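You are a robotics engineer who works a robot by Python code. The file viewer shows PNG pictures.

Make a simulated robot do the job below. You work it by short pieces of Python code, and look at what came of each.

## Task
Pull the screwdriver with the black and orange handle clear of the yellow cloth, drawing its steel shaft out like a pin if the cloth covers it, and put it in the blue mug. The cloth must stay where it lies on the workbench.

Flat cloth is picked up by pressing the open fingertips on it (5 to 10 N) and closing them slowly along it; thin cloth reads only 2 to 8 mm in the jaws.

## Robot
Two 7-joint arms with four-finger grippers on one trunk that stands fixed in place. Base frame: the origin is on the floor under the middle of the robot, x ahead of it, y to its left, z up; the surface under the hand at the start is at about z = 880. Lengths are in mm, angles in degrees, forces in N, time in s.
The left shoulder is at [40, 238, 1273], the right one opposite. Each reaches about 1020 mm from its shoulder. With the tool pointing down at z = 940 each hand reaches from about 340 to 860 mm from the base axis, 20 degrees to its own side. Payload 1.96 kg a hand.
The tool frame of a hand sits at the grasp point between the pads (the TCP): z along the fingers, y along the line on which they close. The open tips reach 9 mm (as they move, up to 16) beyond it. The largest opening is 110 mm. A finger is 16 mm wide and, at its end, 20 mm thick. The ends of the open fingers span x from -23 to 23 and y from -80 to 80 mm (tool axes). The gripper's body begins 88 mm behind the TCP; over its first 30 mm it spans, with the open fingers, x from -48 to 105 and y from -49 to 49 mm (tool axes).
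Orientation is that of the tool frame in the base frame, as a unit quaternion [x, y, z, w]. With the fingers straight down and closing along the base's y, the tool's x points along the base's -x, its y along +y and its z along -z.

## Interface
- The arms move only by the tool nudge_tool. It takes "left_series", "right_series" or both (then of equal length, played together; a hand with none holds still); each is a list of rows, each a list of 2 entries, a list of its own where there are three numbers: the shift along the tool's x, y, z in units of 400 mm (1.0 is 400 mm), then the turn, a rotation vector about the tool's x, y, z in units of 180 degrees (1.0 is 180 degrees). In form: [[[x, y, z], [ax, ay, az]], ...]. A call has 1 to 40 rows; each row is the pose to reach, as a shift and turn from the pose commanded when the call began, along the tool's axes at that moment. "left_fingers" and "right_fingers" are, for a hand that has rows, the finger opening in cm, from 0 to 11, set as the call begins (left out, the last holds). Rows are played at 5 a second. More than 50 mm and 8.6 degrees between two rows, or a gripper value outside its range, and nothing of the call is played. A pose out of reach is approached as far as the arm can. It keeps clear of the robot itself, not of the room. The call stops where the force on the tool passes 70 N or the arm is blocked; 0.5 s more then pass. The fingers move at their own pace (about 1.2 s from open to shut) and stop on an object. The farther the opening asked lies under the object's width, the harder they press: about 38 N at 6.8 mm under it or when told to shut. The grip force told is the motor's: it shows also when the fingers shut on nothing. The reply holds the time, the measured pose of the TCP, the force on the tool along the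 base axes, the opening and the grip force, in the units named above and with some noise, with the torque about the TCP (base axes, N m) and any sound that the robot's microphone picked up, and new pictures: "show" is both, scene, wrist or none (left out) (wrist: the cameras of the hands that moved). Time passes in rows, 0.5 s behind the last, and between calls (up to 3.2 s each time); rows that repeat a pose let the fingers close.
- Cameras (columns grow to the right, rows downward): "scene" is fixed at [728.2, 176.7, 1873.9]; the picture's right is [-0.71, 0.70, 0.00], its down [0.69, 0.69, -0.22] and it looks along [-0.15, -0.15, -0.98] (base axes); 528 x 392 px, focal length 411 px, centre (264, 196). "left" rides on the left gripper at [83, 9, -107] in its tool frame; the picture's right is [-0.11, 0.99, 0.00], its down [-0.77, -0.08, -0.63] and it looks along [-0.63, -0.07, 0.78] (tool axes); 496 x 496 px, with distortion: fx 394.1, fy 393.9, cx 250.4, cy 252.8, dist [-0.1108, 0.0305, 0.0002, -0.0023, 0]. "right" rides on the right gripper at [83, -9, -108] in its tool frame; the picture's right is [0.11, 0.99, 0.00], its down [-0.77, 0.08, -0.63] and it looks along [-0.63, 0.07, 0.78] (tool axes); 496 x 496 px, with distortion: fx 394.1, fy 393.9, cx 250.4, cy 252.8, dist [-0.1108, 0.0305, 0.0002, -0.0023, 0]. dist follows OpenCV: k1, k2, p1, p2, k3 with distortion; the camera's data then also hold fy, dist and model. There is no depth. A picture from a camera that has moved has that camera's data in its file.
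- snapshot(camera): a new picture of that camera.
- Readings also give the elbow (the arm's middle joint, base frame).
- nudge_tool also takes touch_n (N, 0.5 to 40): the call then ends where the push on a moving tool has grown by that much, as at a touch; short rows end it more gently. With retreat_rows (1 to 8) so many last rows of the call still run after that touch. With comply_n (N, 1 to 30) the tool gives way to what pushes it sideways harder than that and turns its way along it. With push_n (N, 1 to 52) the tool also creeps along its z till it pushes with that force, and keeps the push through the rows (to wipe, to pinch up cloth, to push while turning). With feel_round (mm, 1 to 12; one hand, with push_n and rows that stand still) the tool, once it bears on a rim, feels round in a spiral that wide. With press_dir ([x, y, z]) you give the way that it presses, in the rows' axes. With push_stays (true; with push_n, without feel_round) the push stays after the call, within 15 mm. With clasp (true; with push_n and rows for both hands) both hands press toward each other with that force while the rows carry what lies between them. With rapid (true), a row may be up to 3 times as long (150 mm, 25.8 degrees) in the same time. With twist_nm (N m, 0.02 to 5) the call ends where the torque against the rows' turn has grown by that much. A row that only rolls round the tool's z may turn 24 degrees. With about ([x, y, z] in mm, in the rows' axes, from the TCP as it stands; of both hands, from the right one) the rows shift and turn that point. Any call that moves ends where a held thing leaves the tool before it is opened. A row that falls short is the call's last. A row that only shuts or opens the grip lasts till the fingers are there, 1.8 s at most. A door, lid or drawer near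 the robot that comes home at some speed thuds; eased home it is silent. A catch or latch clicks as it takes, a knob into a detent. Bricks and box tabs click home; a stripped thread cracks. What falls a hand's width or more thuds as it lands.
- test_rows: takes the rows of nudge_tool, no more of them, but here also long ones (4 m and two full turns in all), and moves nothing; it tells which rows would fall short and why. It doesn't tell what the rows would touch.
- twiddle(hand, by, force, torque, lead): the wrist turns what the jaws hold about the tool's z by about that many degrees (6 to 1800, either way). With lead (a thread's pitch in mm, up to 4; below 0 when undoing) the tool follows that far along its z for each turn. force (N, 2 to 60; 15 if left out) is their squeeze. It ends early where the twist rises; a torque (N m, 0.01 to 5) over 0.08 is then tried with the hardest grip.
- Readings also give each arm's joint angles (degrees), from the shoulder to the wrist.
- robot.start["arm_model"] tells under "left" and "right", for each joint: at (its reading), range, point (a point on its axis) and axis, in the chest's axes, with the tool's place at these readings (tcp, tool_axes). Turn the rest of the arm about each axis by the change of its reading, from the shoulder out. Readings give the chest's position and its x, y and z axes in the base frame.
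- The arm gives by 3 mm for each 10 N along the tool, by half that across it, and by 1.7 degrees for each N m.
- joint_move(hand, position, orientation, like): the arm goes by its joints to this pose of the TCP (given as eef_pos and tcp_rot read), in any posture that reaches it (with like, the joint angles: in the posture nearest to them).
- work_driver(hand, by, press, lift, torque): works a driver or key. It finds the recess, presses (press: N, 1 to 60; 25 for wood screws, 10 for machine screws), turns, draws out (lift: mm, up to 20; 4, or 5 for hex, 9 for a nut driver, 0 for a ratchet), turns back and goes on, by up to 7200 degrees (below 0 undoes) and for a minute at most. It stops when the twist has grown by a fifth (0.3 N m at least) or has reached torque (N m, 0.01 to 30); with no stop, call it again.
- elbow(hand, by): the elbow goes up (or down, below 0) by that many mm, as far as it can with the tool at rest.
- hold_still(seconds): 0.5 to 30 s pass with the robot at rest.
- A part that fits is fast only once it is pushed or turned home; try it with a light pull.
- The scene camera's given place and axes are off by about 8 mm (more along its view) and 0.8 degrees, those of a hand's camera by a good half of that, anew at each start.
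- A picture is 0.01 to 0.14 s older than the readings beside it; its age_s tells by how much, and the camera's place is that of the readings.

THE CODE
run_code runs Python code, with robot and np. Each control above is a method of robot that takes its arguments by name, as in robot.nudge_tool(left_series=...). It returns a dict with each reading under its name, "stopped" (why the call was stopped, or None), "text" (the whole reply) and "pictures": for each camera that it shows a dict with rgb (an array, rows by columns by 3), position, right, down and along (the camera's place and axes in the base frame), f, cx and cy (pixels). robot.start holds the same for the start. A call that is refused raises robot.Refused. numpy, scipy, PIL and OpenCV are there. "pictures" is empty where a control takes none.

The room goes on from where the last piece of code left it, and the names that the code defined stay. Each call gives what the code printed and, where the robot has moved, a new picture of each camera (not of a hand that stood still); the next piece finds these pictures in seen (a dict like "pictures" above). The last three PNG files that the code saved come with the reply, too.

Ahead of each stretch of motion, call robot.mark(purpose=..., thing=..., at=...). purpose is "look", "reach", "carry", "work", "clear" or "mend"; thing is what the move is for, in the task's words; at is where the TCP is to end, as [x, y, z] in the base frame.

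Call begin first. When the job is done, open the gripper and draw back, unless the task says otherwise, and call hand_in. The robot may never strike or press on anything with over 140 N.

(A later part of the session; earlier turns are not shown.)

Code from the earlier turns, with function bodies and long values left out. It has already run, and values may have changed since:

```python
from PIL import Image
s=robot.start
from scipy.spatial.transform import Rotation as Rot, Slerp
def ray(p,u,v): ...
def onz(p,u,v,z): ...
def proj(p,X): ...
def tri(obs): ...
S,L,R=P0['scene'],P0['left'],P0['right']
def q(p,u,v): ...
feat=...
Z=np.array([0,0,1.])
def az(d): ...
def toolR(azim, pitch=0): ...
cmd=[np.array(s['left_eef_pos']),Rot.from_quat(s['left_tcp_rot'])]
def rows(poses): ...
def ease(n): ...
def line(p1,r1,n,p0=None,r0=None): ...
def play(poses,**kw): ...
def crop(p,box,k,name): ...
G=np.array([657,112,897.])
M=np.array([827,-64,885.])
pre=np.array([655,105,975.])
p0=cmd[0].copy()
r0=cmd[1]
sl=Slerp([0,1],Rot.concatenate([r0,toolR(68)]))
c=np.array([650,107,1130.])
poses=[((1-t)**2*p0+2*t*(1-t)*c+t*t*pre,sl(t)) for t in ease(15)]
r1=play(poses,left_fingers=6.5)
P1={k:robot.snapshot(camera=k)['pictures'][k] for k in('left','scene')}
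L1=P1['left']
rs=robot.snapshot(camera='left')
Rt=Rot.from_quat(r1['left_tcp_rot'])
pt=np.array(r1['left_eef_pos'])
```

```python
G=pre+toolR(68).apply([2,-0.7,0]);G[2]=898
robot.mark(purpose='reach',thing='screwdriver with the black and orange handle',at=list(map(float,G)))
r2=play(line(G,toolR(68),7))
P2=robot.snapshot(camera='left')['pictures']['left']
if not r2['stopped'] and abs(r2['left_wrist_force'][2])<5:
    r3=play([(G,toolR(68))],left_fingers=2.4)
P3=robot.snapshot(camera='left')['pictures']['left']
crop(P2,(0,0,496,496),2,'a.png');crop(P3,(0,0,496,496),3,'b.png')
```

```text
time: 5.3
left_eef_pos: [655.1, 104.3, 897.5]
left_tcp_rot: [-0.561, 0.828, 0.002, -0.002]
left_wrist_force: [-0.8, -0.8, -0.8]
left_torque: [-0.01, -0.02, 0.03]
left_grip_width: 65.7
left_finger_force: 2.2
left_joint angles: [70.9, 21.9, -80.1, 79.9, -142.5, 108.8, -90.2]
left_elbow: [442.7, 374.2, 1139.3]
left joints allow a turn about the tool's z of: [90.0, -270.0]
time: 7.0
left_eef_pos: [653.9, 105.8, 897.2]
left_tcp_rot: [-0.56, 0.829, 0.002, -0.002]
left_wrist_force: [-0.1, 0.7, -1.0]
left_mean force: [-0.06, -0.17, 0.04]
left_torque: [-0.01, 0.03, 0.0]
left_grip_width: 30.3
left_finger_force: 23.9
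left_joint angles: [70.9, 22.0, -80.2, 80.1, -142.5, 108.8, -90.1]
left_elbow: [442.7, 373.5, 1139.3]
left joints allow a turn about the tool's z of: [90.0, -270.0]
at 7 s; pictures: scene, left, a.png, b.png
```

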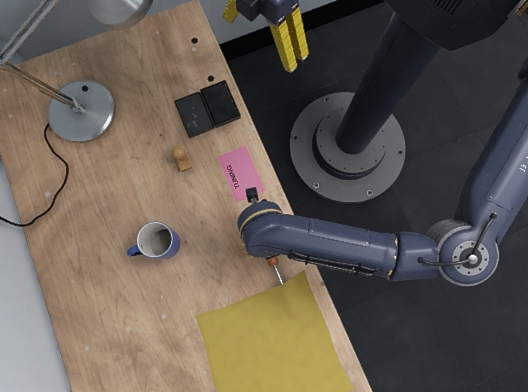

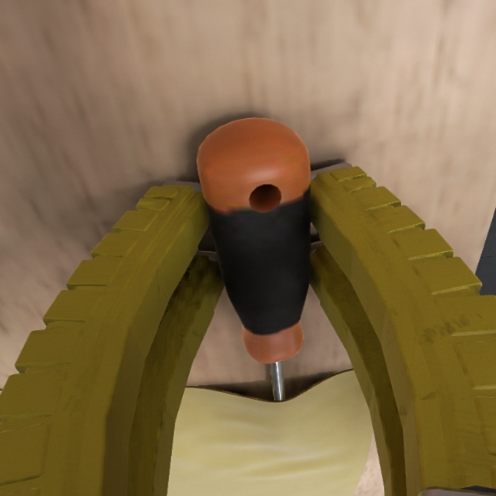

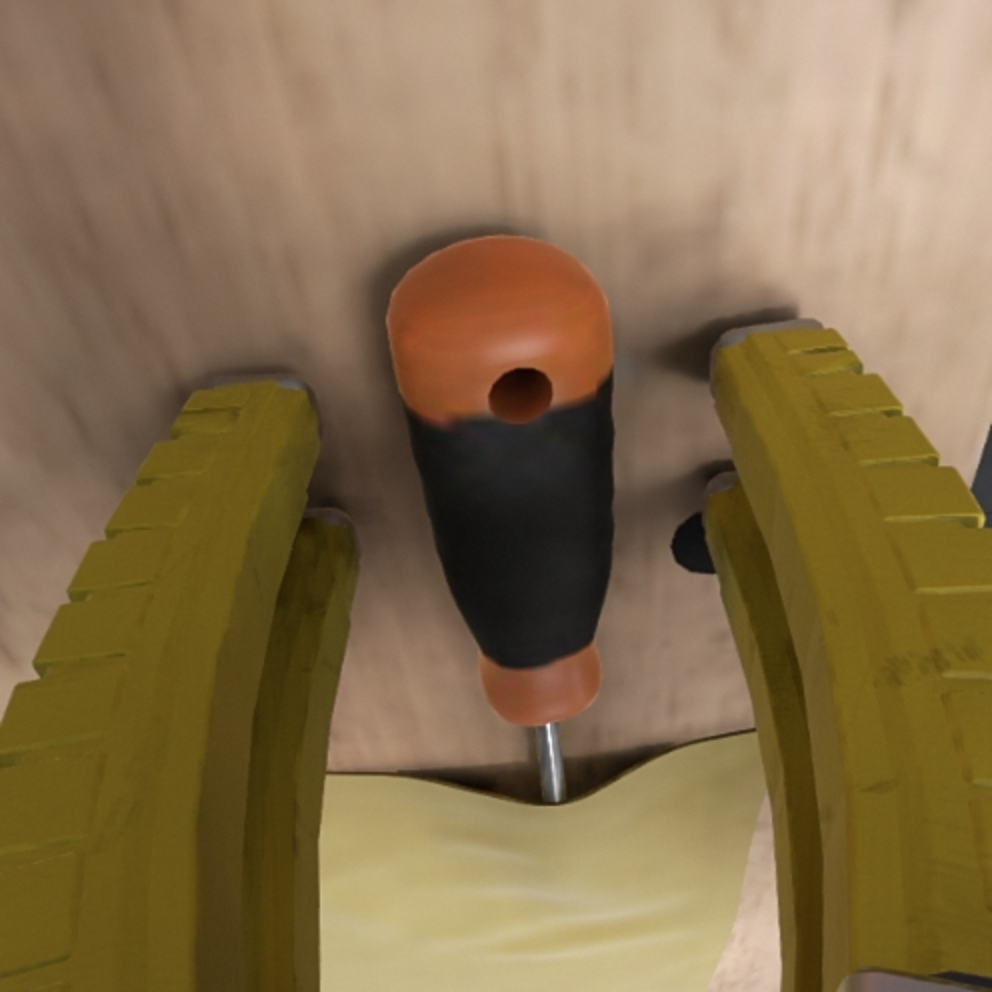

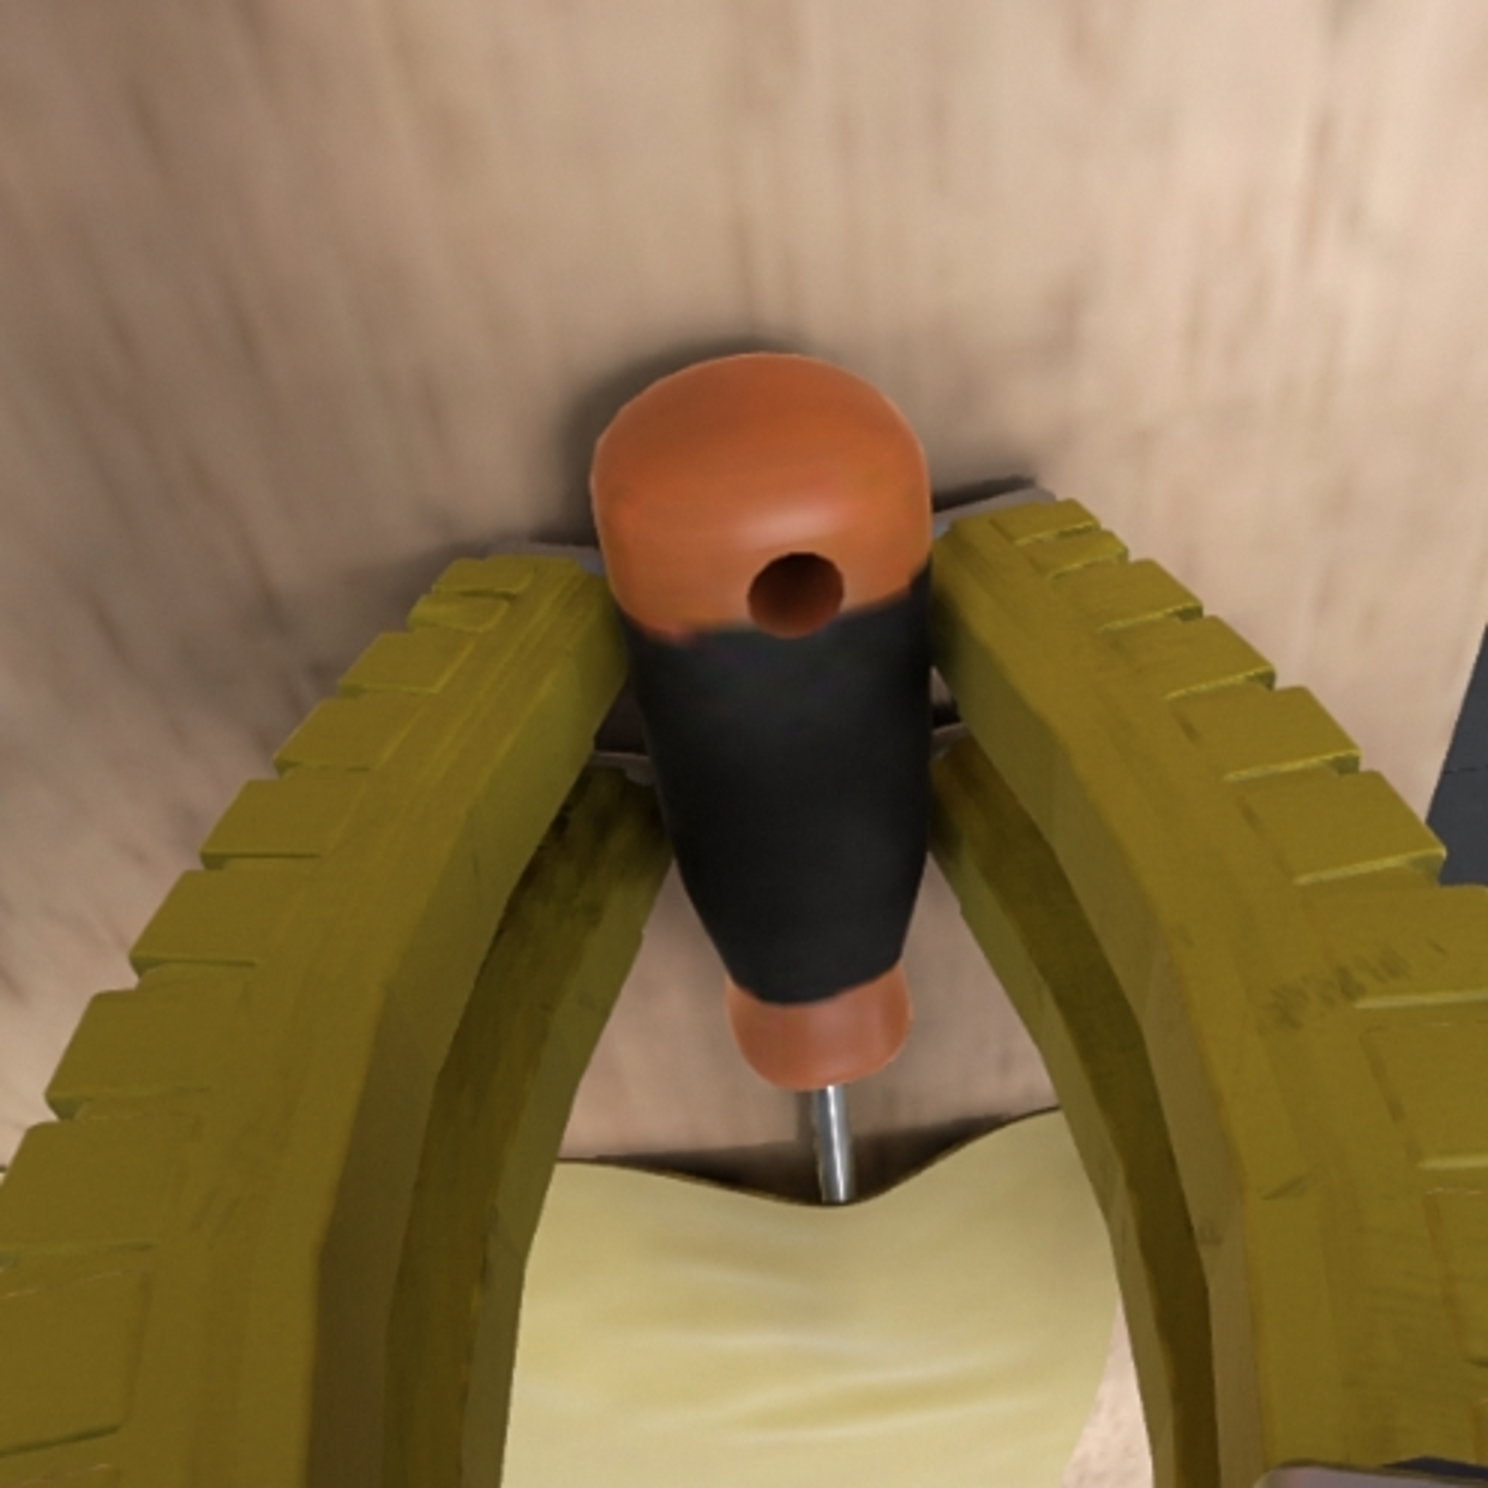

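```python
E=G-100*az(68)+[0,0,4]
robot.mark(purpose='work',thing='screwdriver, drawn out from under the yellow cloth',at=list(map(float,E)))
poses=[(G-45*t*az(68)+[0,0,3*min(1,t*4)],toolR(68)) for t in ease(7)]
r4=play(poses,left_fingers=2.0)
P4={k:robot.snapshot(camera=k)['pictures'][k] for k in('left','scene','right')}
crop(P4['scene'],(0,0,528,392),3,'a.png')
```

```text
time: 8.9
left_eef_pos: [637.9, 62.7, 901.2]
left_tcp_rot: [-0.56, 0.829, 0.002, -0.002]
left_wrist_force: [-0.1, -0.1, -1.0]
left_torque: [-0.02, 0.0, 0.0]
left_grip_width: 30.1
left_finger_force: 35.6
left_joint angles: [71.1, 18.8, -81.0, 81.8, -143.1, 109.7, -85.7]
left_elbow: [446.0, 351.1, 1137.9]
left joints allow a turn about the tool's z of: [100.0, -270.0]
at 9 s; pictures: scene, left, a.png
```

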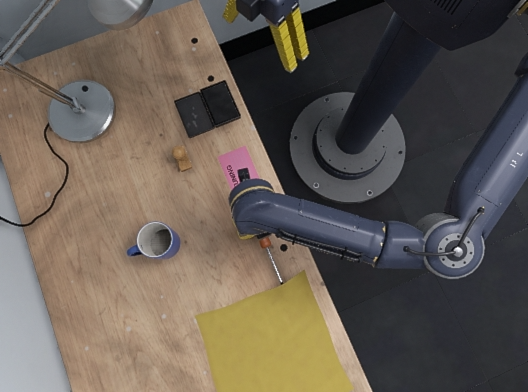

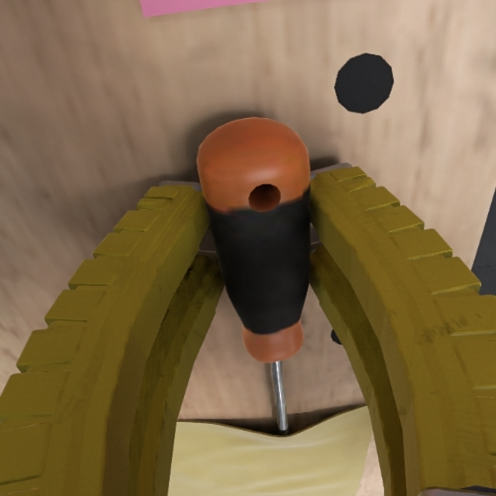

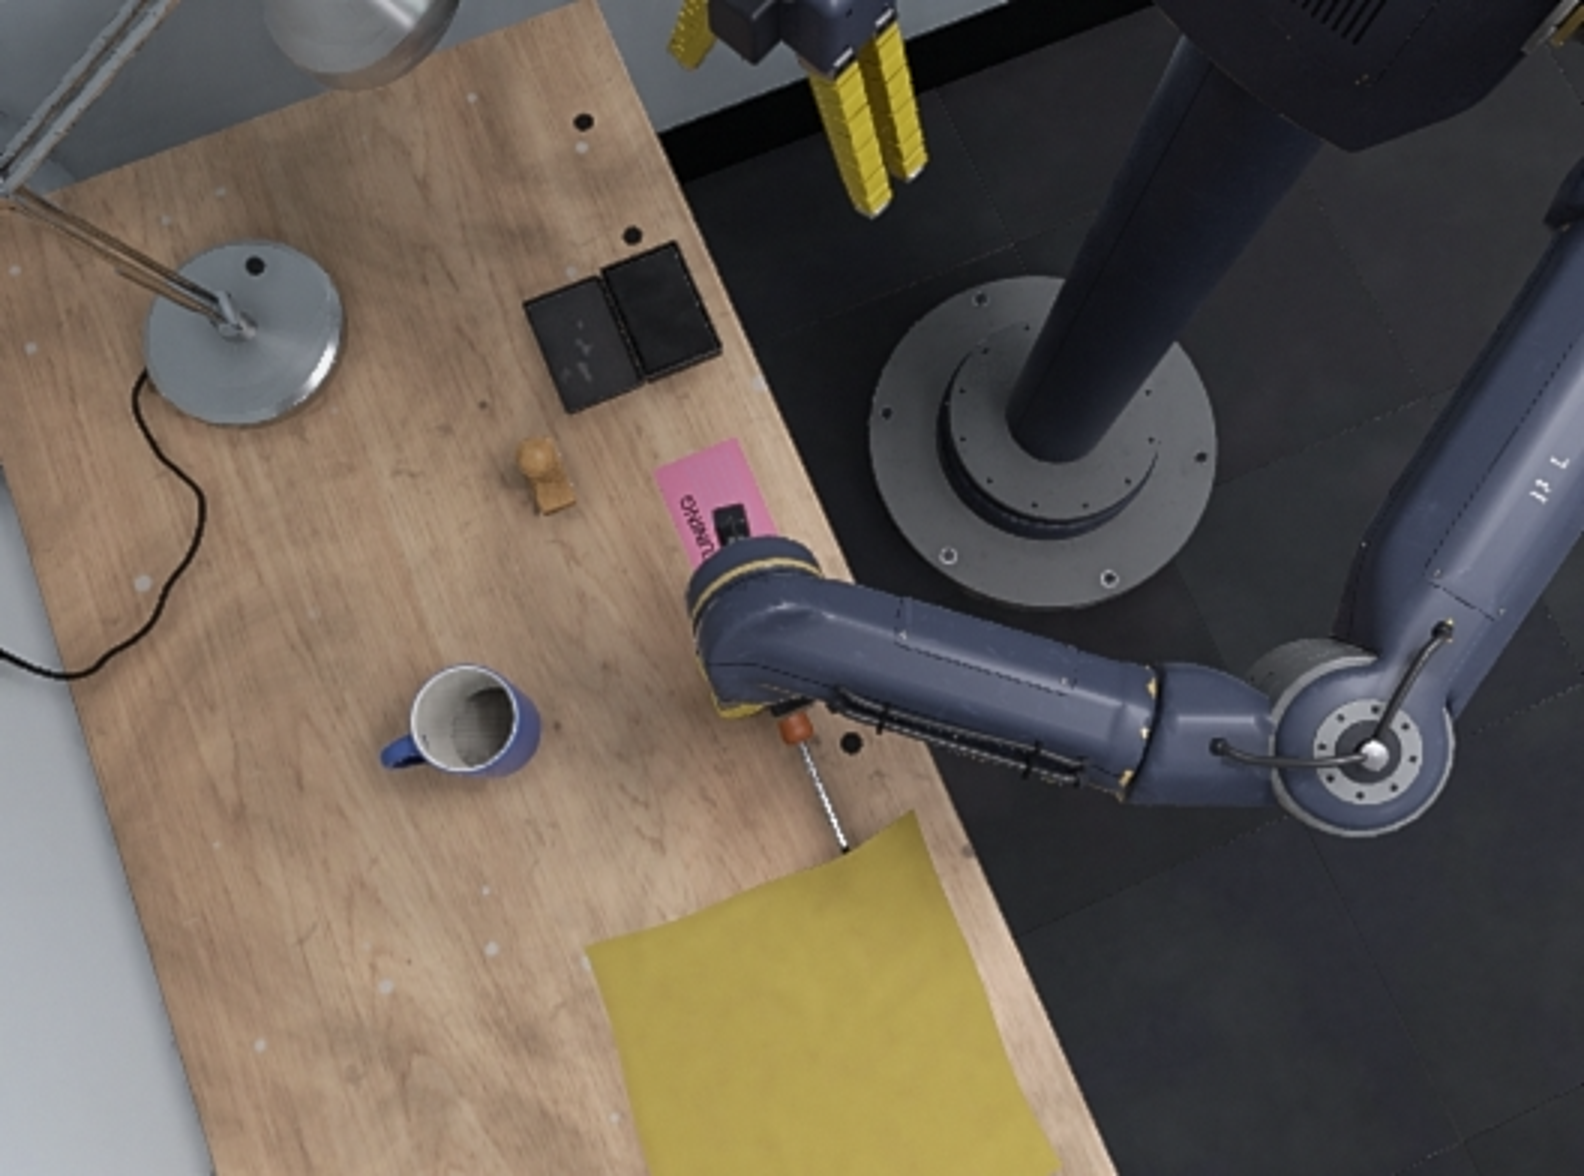

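```python
E=G-90*az(68)+[0,0,4]
robot.mark(purpose='work',thing='screwdriver, drawn out from under the yellow cloth',at=list(map(float,E)))
r5=play(line(E,toolR(68),6))
P5={k:robot.snapshot(camera=k)['pictures'][k] for k in('left','scene','right')}
crop(P5['scene'],(210,180,330,320),8,'a.png');crop(P5['left'],(200,300,360,496),6,'b.png');crop(P5['right'],(0,0,496,496),3,'c.png')
```

```text
time: 10.5
left_eef_pos: [621.1, 19.9, 902.7]
left_tcp_rot: [-0.56, 0.829, 0.002, -0.002]
left_wrist_force: [0.2, 0.2, -1.4]
left_torque: [-0.03, 0.05, 0.02]
left_grip_width: 30.1
left_finger_force: 35.3
left_joint angles: [72.1, 15.1, -83.3, 82.4, -142.2, 109.1, -80.6]
left_elbow: [456.8, 321.2, 1142.5]
left joints allow a turn about the tool's z of: [100.0, -260.0]
at 11 s; pictures: scene, left, a.png, b.png, c.png
```

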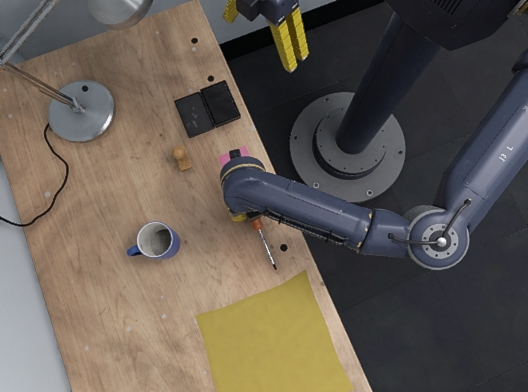

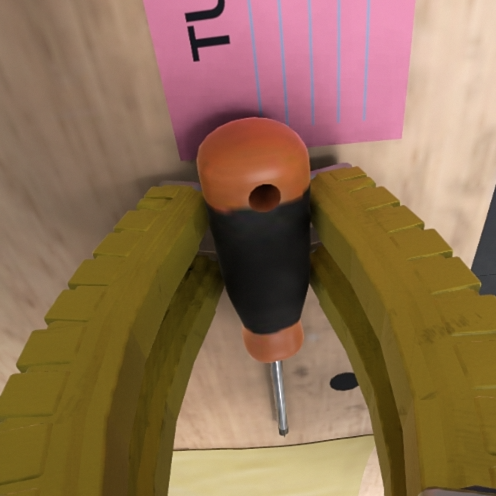

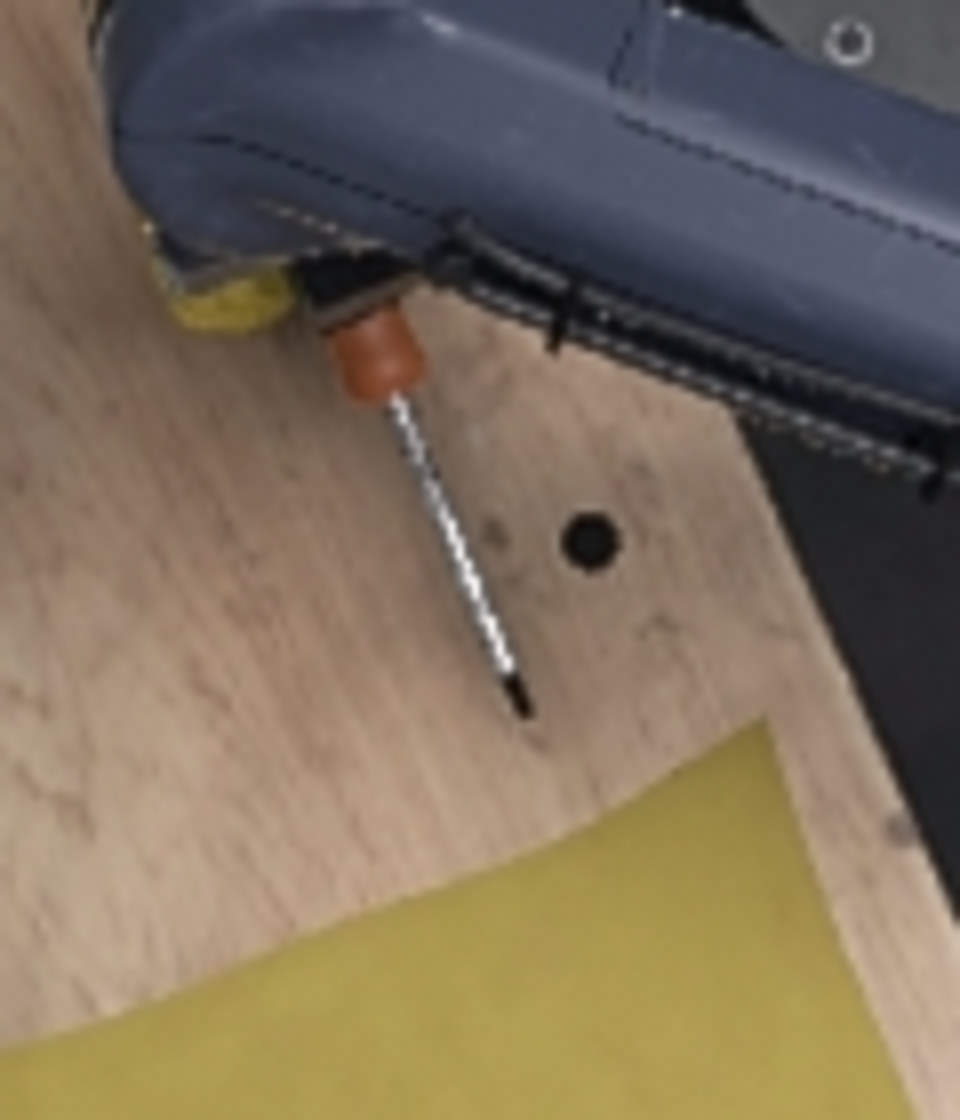

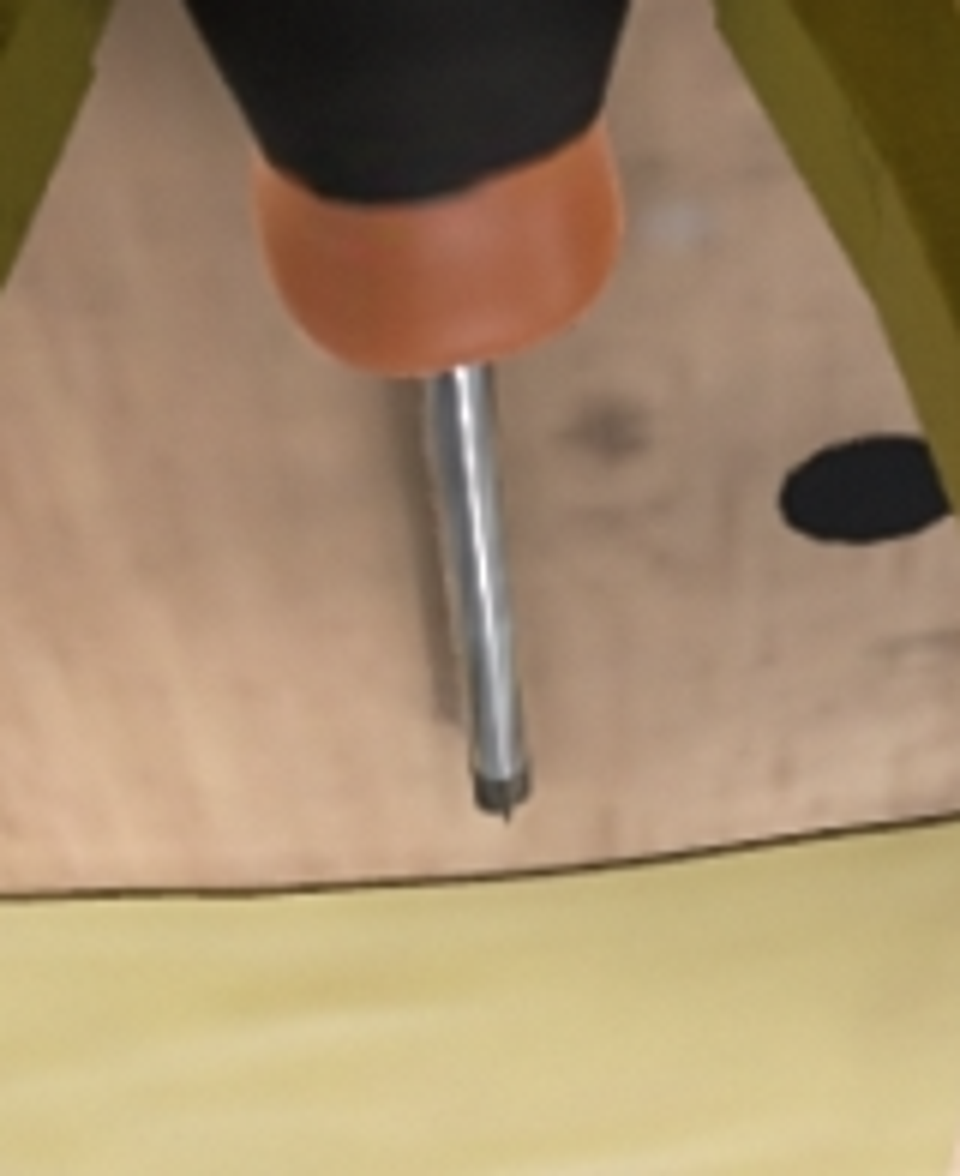

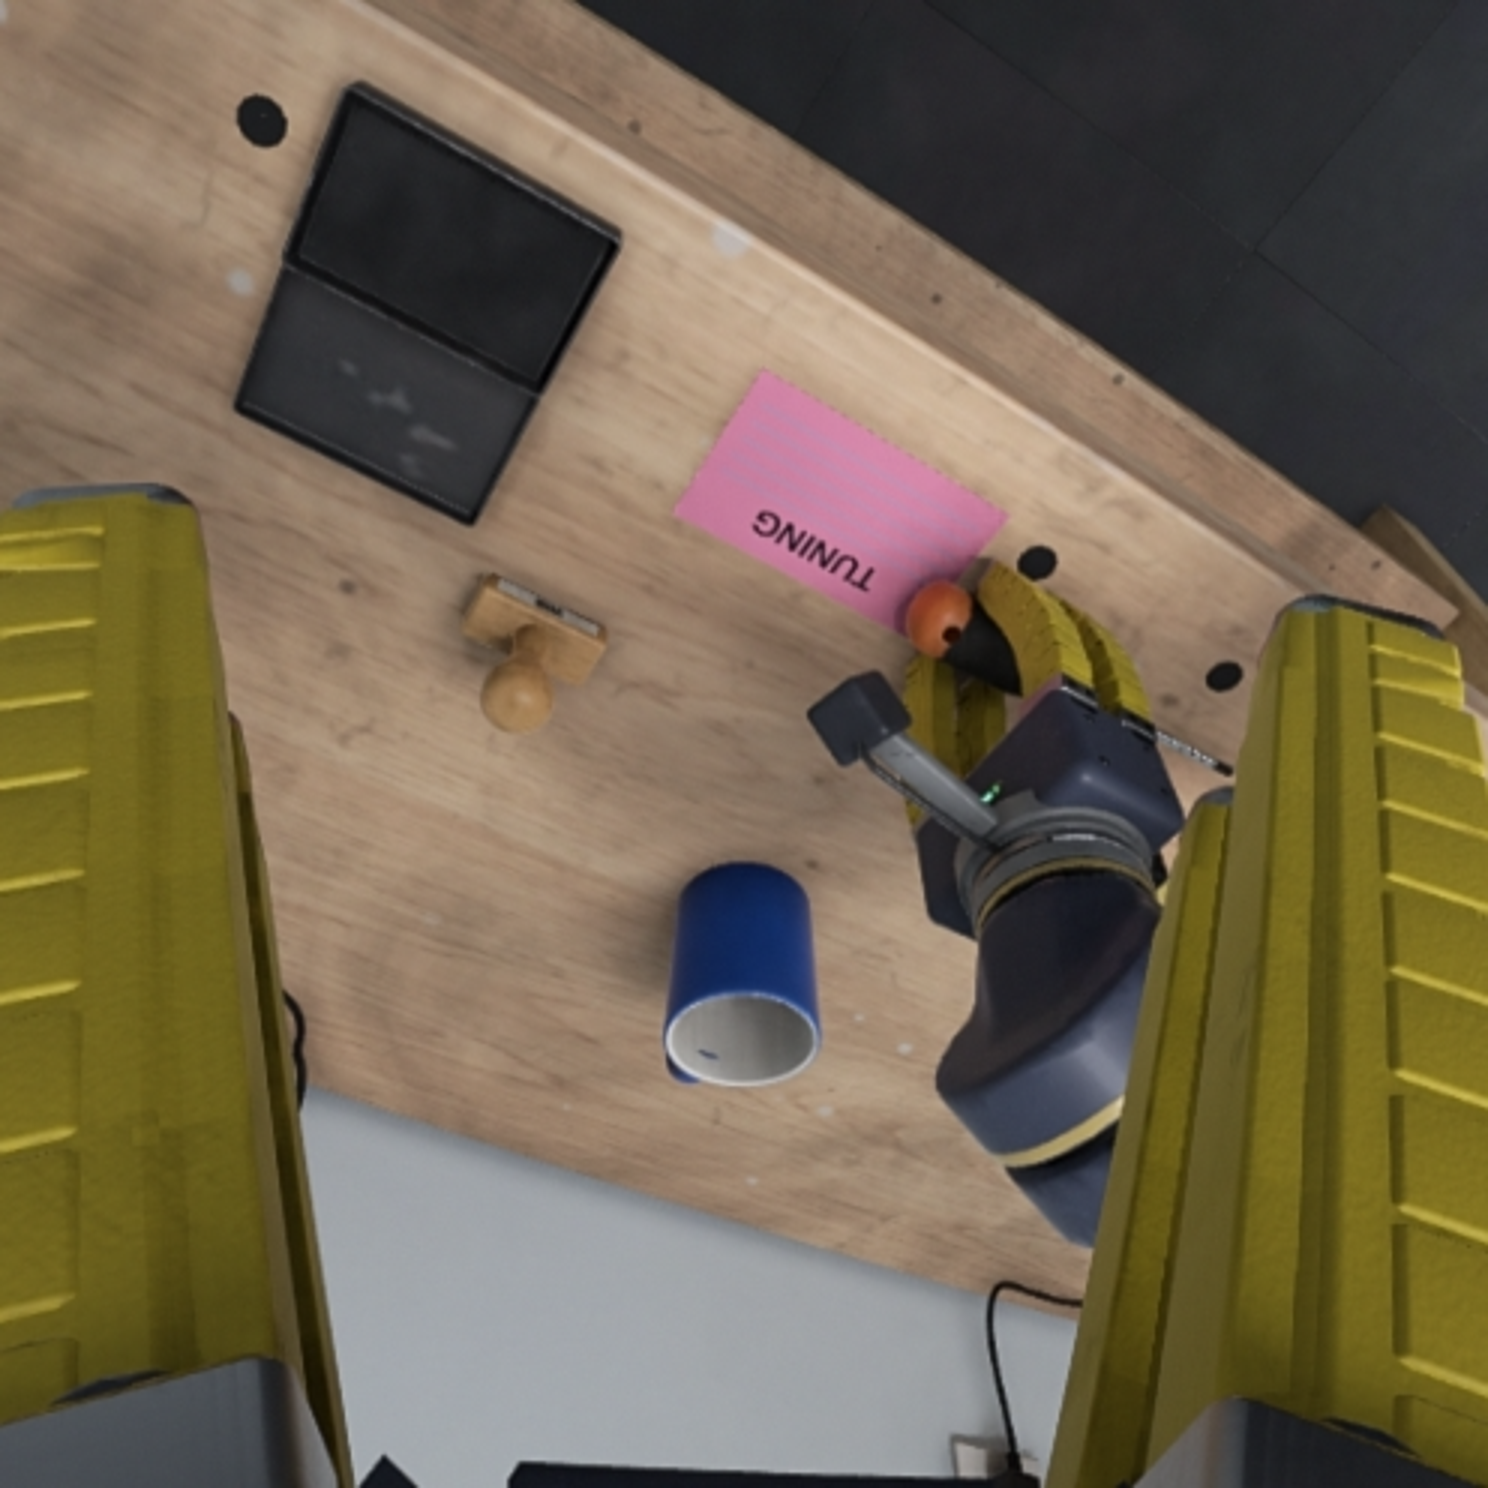

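```python
from scipy.optimize import least_squares
def qc(p,u,v,box,k): return (p,box[0]+(u+.5)/k-.5,box[1]+(v+.5)/k-.5)
Rt=Rot.from_quat(r5['left_tcp_rot']);pt=P5['left']['position']-Rt.apply([83,9,-107]);print(pt,E)
o=[qc(P5['scene'],527,724,(210,180),8),qc(P5['left'],505,815,(200,300),6),q(P5['right'],1234,773)]
for oo in (o,o[:2],o[::2]):
    X,e=tri(oo);print(X,e,Rt.inv().apply(X-pt))
print('neck',Rt.inv().apply(onz(*qc(P5['scene'],394,395,(210,180),8),900)-pt),Rt.inv().apply(onz(*o[0],896)-pt))
rimS=[(480,205),(330,270),(270,420),(310,555),(450,620),(610,560),(688,420),(635,265)]
rimR=[(667,1040),(690,1005),(745,993),(800,1008),(820,1038),(795,1074),(745,1085),(690,1073)]
def circ(P):
    f=least_squares(lambda c:np.linalg.norm(P[:,:2]-c[:2],axis=1)-c[2],[827,-64,40]);return f.x,np.abs(f.fun).max()
for z in(965,970,975):
    print(z,circ(np.array([onz(*qc(S,*uv,(115,205),12),z) for uv in rimS])),circ(np.array([onz(*q(R,*uv),z) for uv in rimR])))
print(onz(*q(R,745,862),882))
```

```text
[621.9  20.7 903.5] [621.2  19.4 902. ]
[679.2 168.9 892. ] [3.1 3.2 2.8] [-159.     2.2   11.3]
[680.  169.6 894. ] [2.6 2.6] [-159.9    1.7    9.3]
[681.3 169.3 886.2] [1.1 1.1] [-160.1    0.3   17.1]
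neck [-55.6   0.2   3.4] [-159.8   -1.     7.3]
965 (array([828.3, -68. ,  38.6]), np.float64(0.7796222478137835)) (array([834.1, -60.4,  39.1]), np.float64(0.9257685133493396))
970 (array([827.7, -66.6,  38.4]), np.float64(0.775333424474205)) (array([827.7, -61.4,  38.6]), np.float64(0.9135455606219054))
975 (array([827.2, -65.3,  38.2]), np.float64(0.7710446826896131)) (array([821.2, -62.4,  38.1]), np.float64(0.9013226026551919))
[786.5 -67.5 882. ]
at 11 s; pictures: none, as the robot has not moved
```

```python
TIP=np.array([-160,0,8.]);C=np.array([827,-62,0.]);A=135
def tippose(off,z,pit): 
    r=toolR(A,pit);return (C+off*az(A)+z*Z-r.apply(TIP),r)
H=tippose(3,1000,63)
p0=cmd[0].copy();sl=Slerp([0,1],Rot.concatenate([cmd[1],H[1]]))
c1=p0+[5,-5,150];c2=H[0]+[-110,60,5]
carry=[]
for t in ease(24):
    u=np.clip((t-0.04)/0.96,0,1)
    carry.append(((1-t)**3*p0+3*t*(1-t)**2*c1+3*t*t*(1-t)*c2+t**3*H[0],sl(u)))
for p,r in carry[::2]: print(p,p+r.apply(TIP),p+r.apply([100,9,-107]))
print(robot.test_rows(left_series=rows(carry+[tippose(28,886,58)]))['text'])
for z in (1100,1200,1300,1400): print('lamp edge',onz(*q(S,360,90),z),onz(*q(S,440,45),z))
```

```text
[621.3  19.4 903.9] [681.2 167.7 895.9] [ 575.5  -70.  1010.9]
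[622.3  18.6 918.9] [682.2 167.  910.9] [ 576.5  -70.7 1025.9]
[626.7  16.2 946.8] [676.5 167.3 928.4] [ 585.2  -67.9 1059.6]
[637.9  10.5 983.8] [673.  163.1 949.7] [ 601.8  -64.7 1104.5]
[ 658.4    0.6 1024.8] [676.1 150.5 971.2] [ 627.4  -62.1 1153.8]
[ 688.7  -14.  1064.4] [688.3 127.5 989.3] [ 661.2  -60.8 1200.8]
[ 726.3  -32.2 1098. ] [ 709.5   94.8 1001.8] [ 699.8  -61.3 1239.4]
[ 766.8  -52.1 1122.6] [ 737.    55.9 1008.1] [ 738.7  -63.7 1266.2]
[ 804.9  -71.3 1137.6] [ 766.4   16.1 1009. ] [ 773.5  -67.3 1280.8]
[ 836.5  -87.6 1144.5] [ 793.1  -18.9 1006.4] [ 800.8  -71.4 1285.9]
[ 858.5  -99.4 1146.3] [ 813.   -44.6 1002.8] [ 819.2  -75.  1285.6]
[ 869.8 -105.4 1146.3] [ 823.5  -58.2 1000.3] [ 828.4  -77.  1284.1]
every row is in reach
lamp edge [ 571.9 -416.7 1100. ] [ 507.9 -404.1 1100. ]
lamp edge [ 592.1 -340.  1200. ] [ 536.4 -329.1 1200. ]
lamp edge [ 612.3 -263.3 1300. ] [ 564.8 -254.  1300. ]
lamp edge [ 632.5 -186.6 1400. ] [ 593.3 -179.  1400. ]
at 11 s; pictures: scene
```

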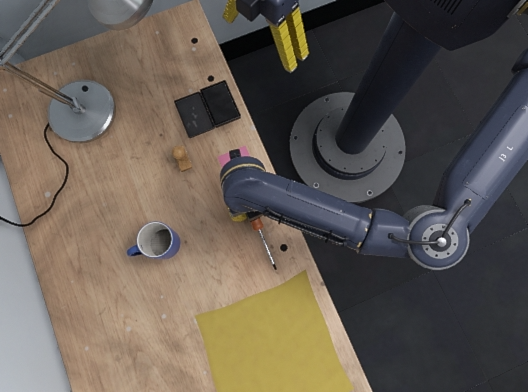

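```python
robot.mark(purpose='carry',thing='screwdriver, to the blue mug',at=list(map(float,H[0])))
r6=play(carry)
P6={k:robot.snapshot(camera=k)['pictures'][k] for k in('left','scene','right')}
print(H[0],np.round(H[1].as_quat()*1000))
crop(P6['scene'],(60,150,260,300),6,'a.png');crop(P6['left'],(0,0,496,496),3,'b.png');crop(P6['right'],(0,0,496,496),3,'c.png')
```

```text
time: 15.6
left_eef_pos: [872.1, -103.7, 1146.1]
left_tcp_rot: [0.788, -0.327, 0.483, 0.198]
left_wrist_force: [-0.1, -0.2, -1.5]
left_torque: [0.03, -0.03, -0.02]
left_grip_width: 30.1
left_finger_force: 35.5
left_joint angles: [67.7, 0.1, -39.9, 59.6, -147.3, 61.2, -25.2]
left_elbow: [459.5, 217.7, 1131.1]
left joints allow a turn about the tool's z of: [180.0, -210.0]
[ 871.2 -106.2 1146.2] [ 788. -326.  483.  200.]
at 16 s; pictures: scene, left, a.png, b.png, c.png
```

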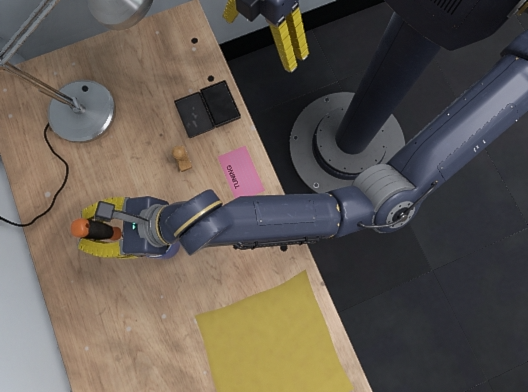

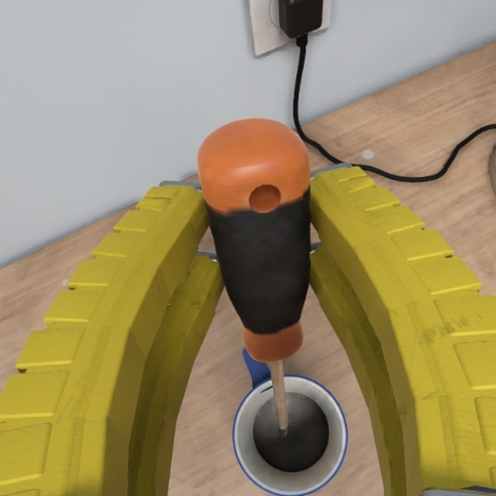

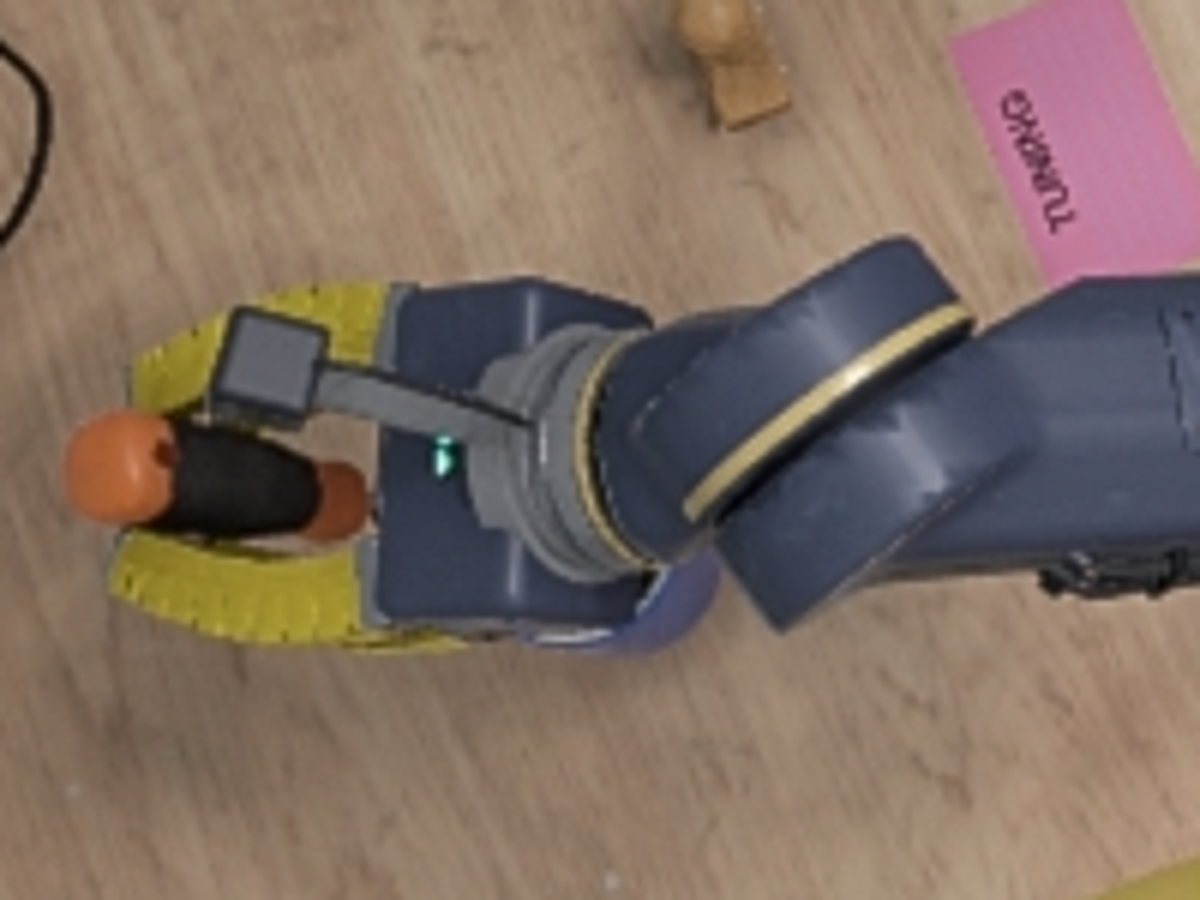

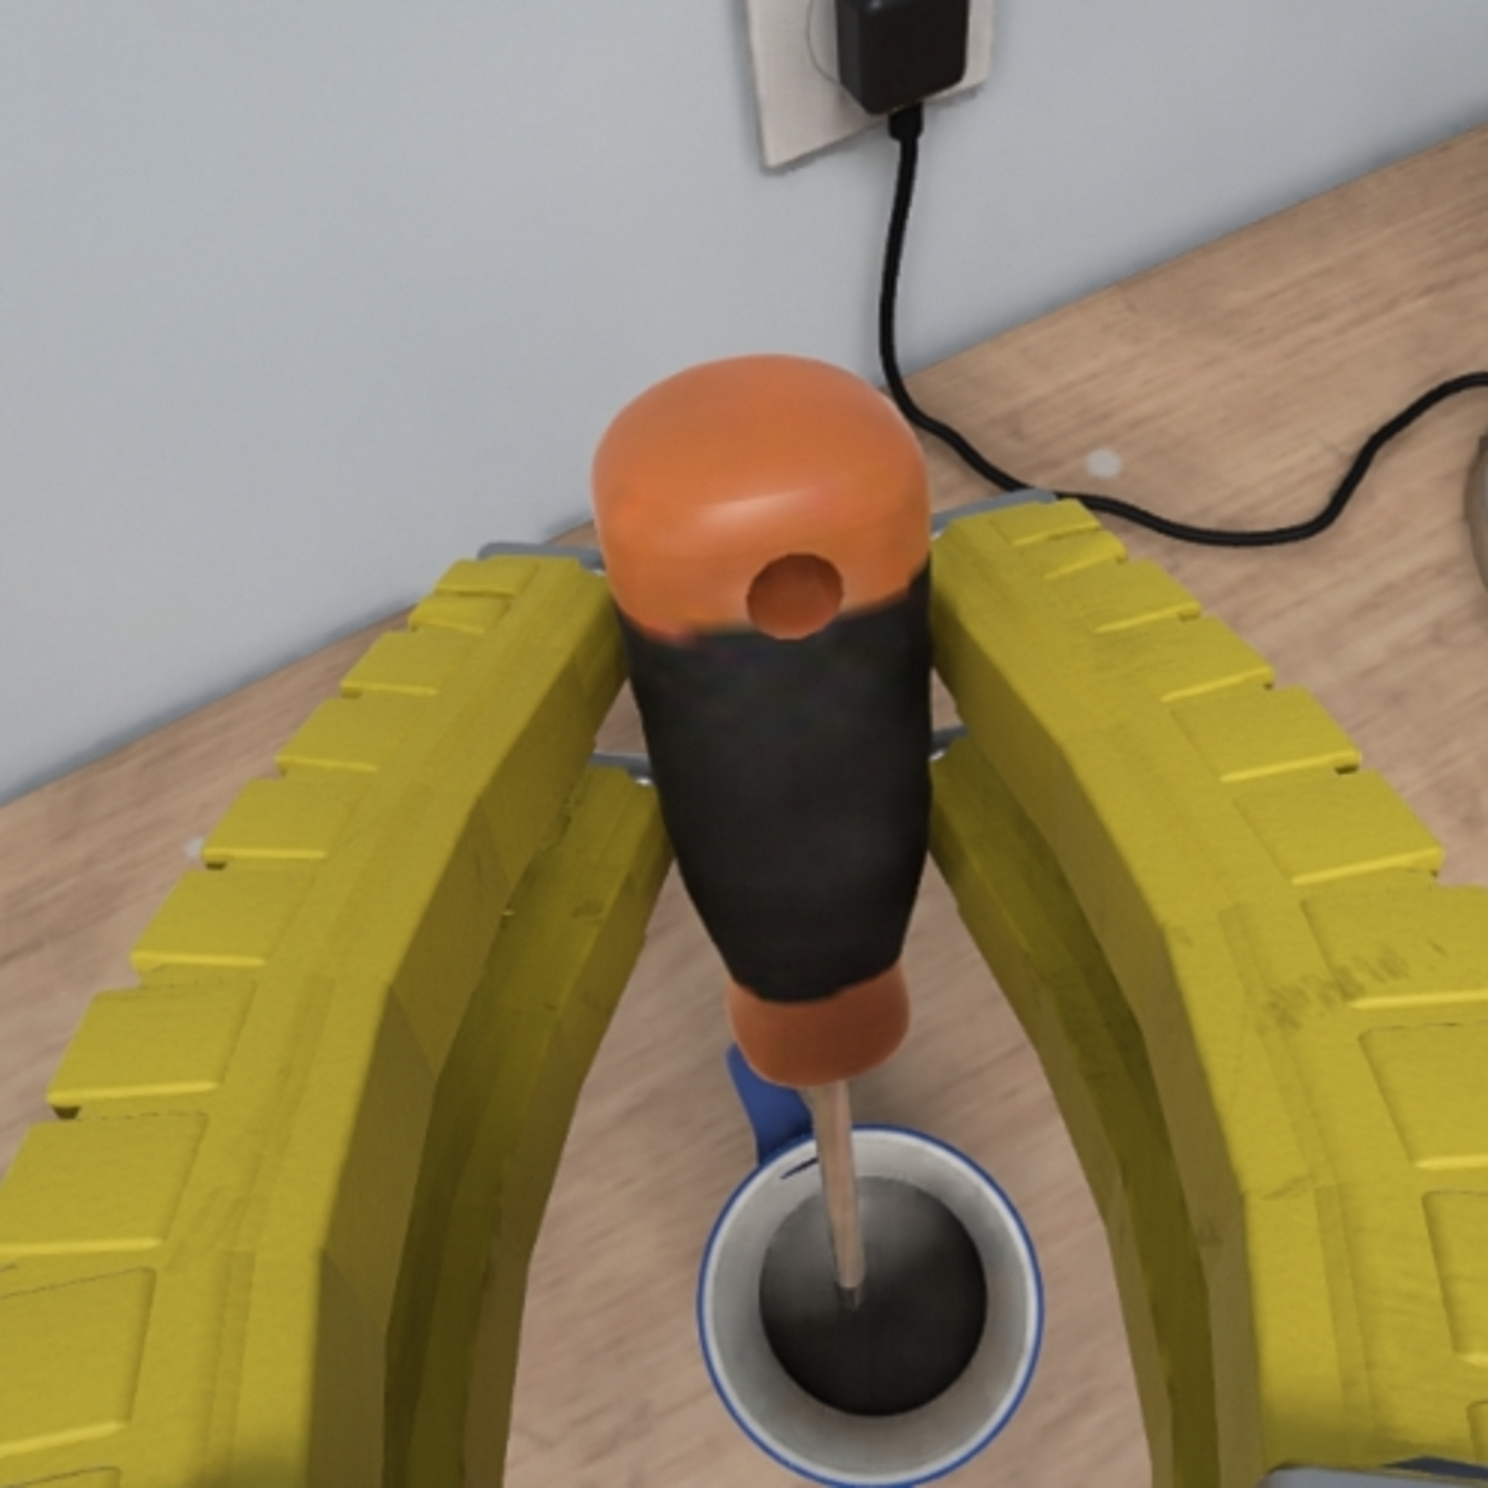

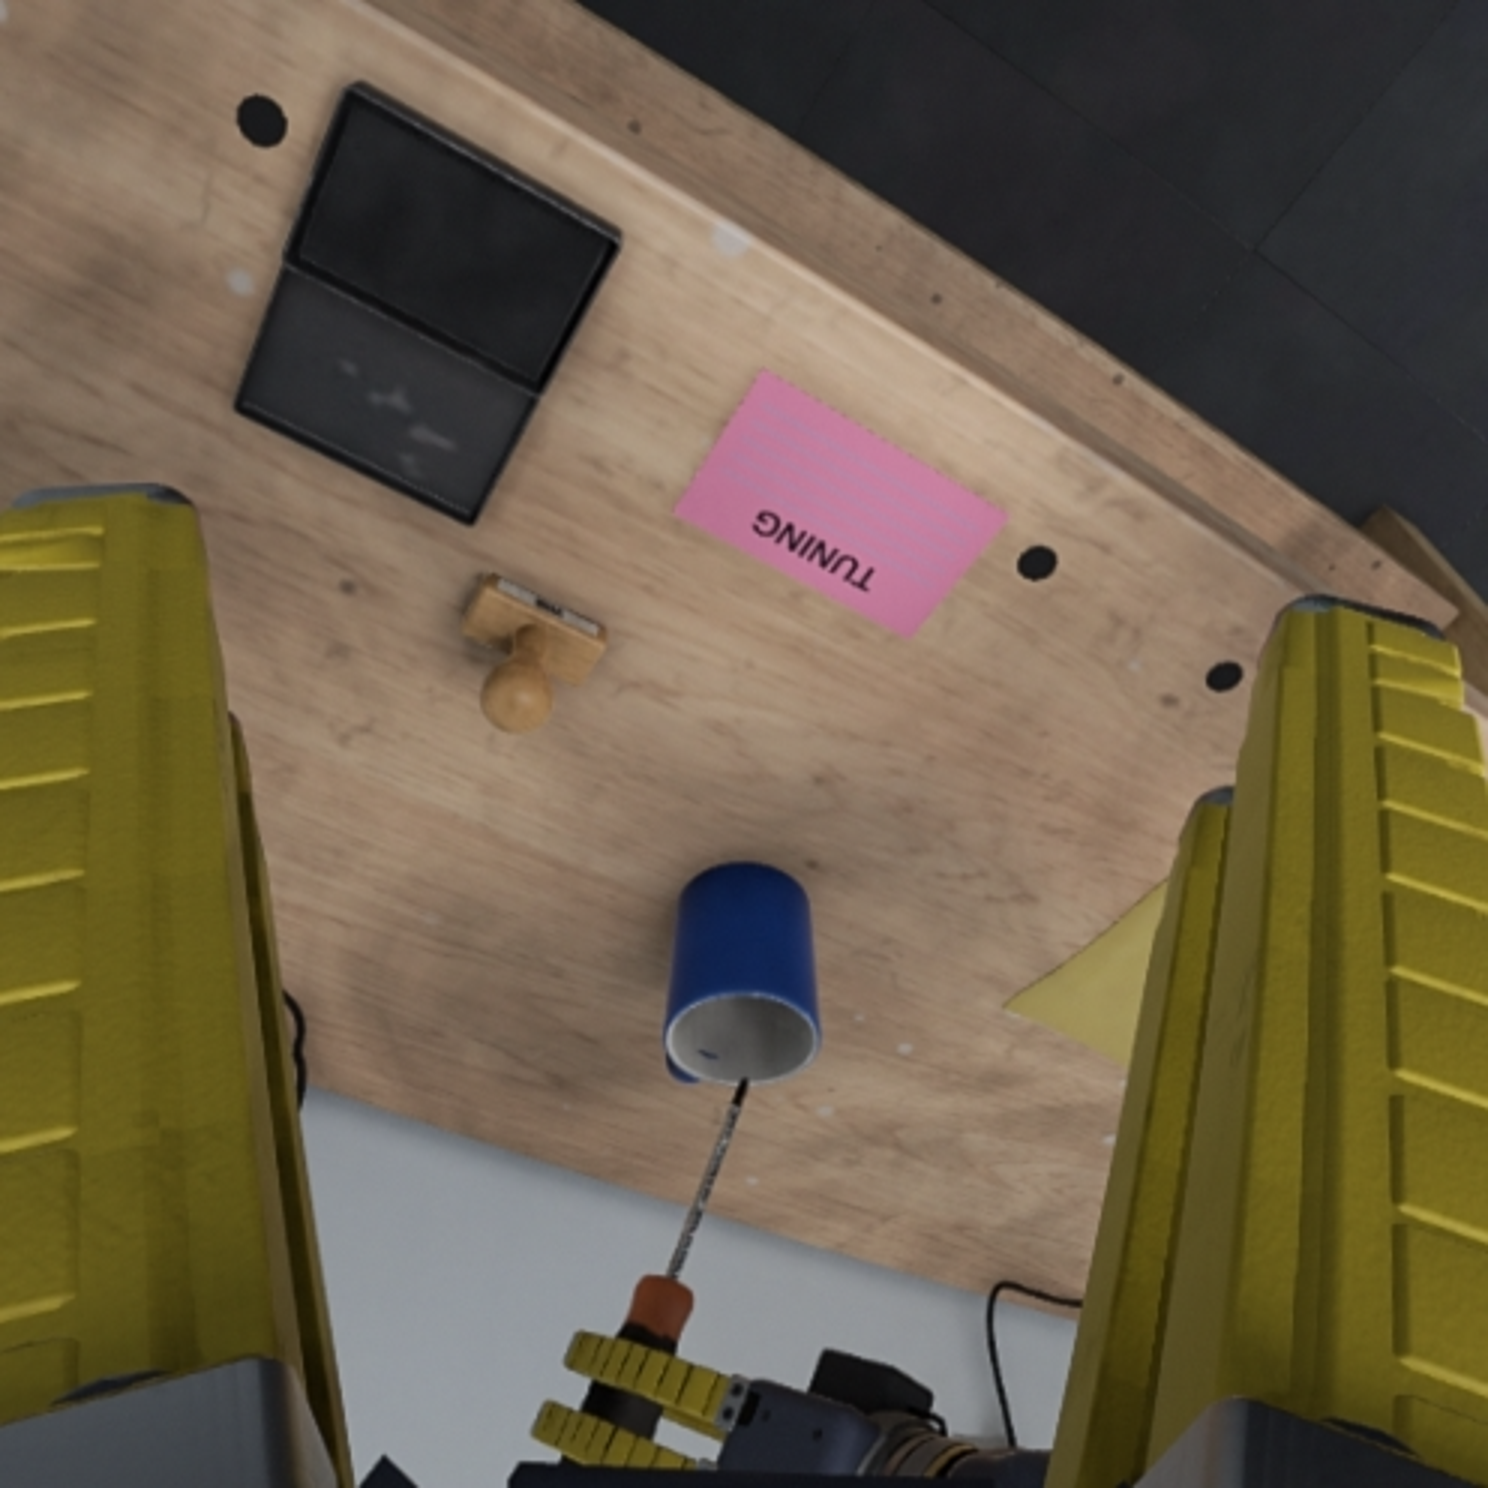

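```python
L6=P6['left']
rim=[(699,1305),(745,1183),(873,1125),(997,1180),(1044,1300),(995,1432),(748,1435)]
bot=[(760,1296),(793,1211),(874,1177),(955,1211),(988,1296),(955,1381),(874,1416),(793,1381)]
print(circ(np.array([onz(*q(L6,*uv),969) for uv in rim])),circ(np.array([onz(*q(L6,*uv),886) for uv in bot])))
X,e=tri([q(L6,852,1308),q(P6['right'],746,1078)]);print('tip',X,e,onz(*q(L6,852,1308),1000))
Rt=Rot.from_quat(r6['left_tcp_rot']);pt=L6['position']-Rt.apply([83,9,-107]);print(pt,pt+Rt.apply(TIP))
print(tri([q(L6,871,1306),q(P6['right'],743,1038)]))
```

```text
(array([820.9, -62.2,  40.5]), np.float64(0.6398744420229363)) (array([820.3, -62.5,  34.2]), np.float64(0.4918043280227593))
tip [823.1 -59.8 995.7] [0.9 0.9] [ 823.   -59.1 1000. ]
[ 871.9 -102.6 1146.6] [ 825.8  -55.8 1000.5]
(array([820. , -62.1, 974. ]), array([0.7, 0.7]))
at 16 s; pictures: none, as the robot has not moved
```

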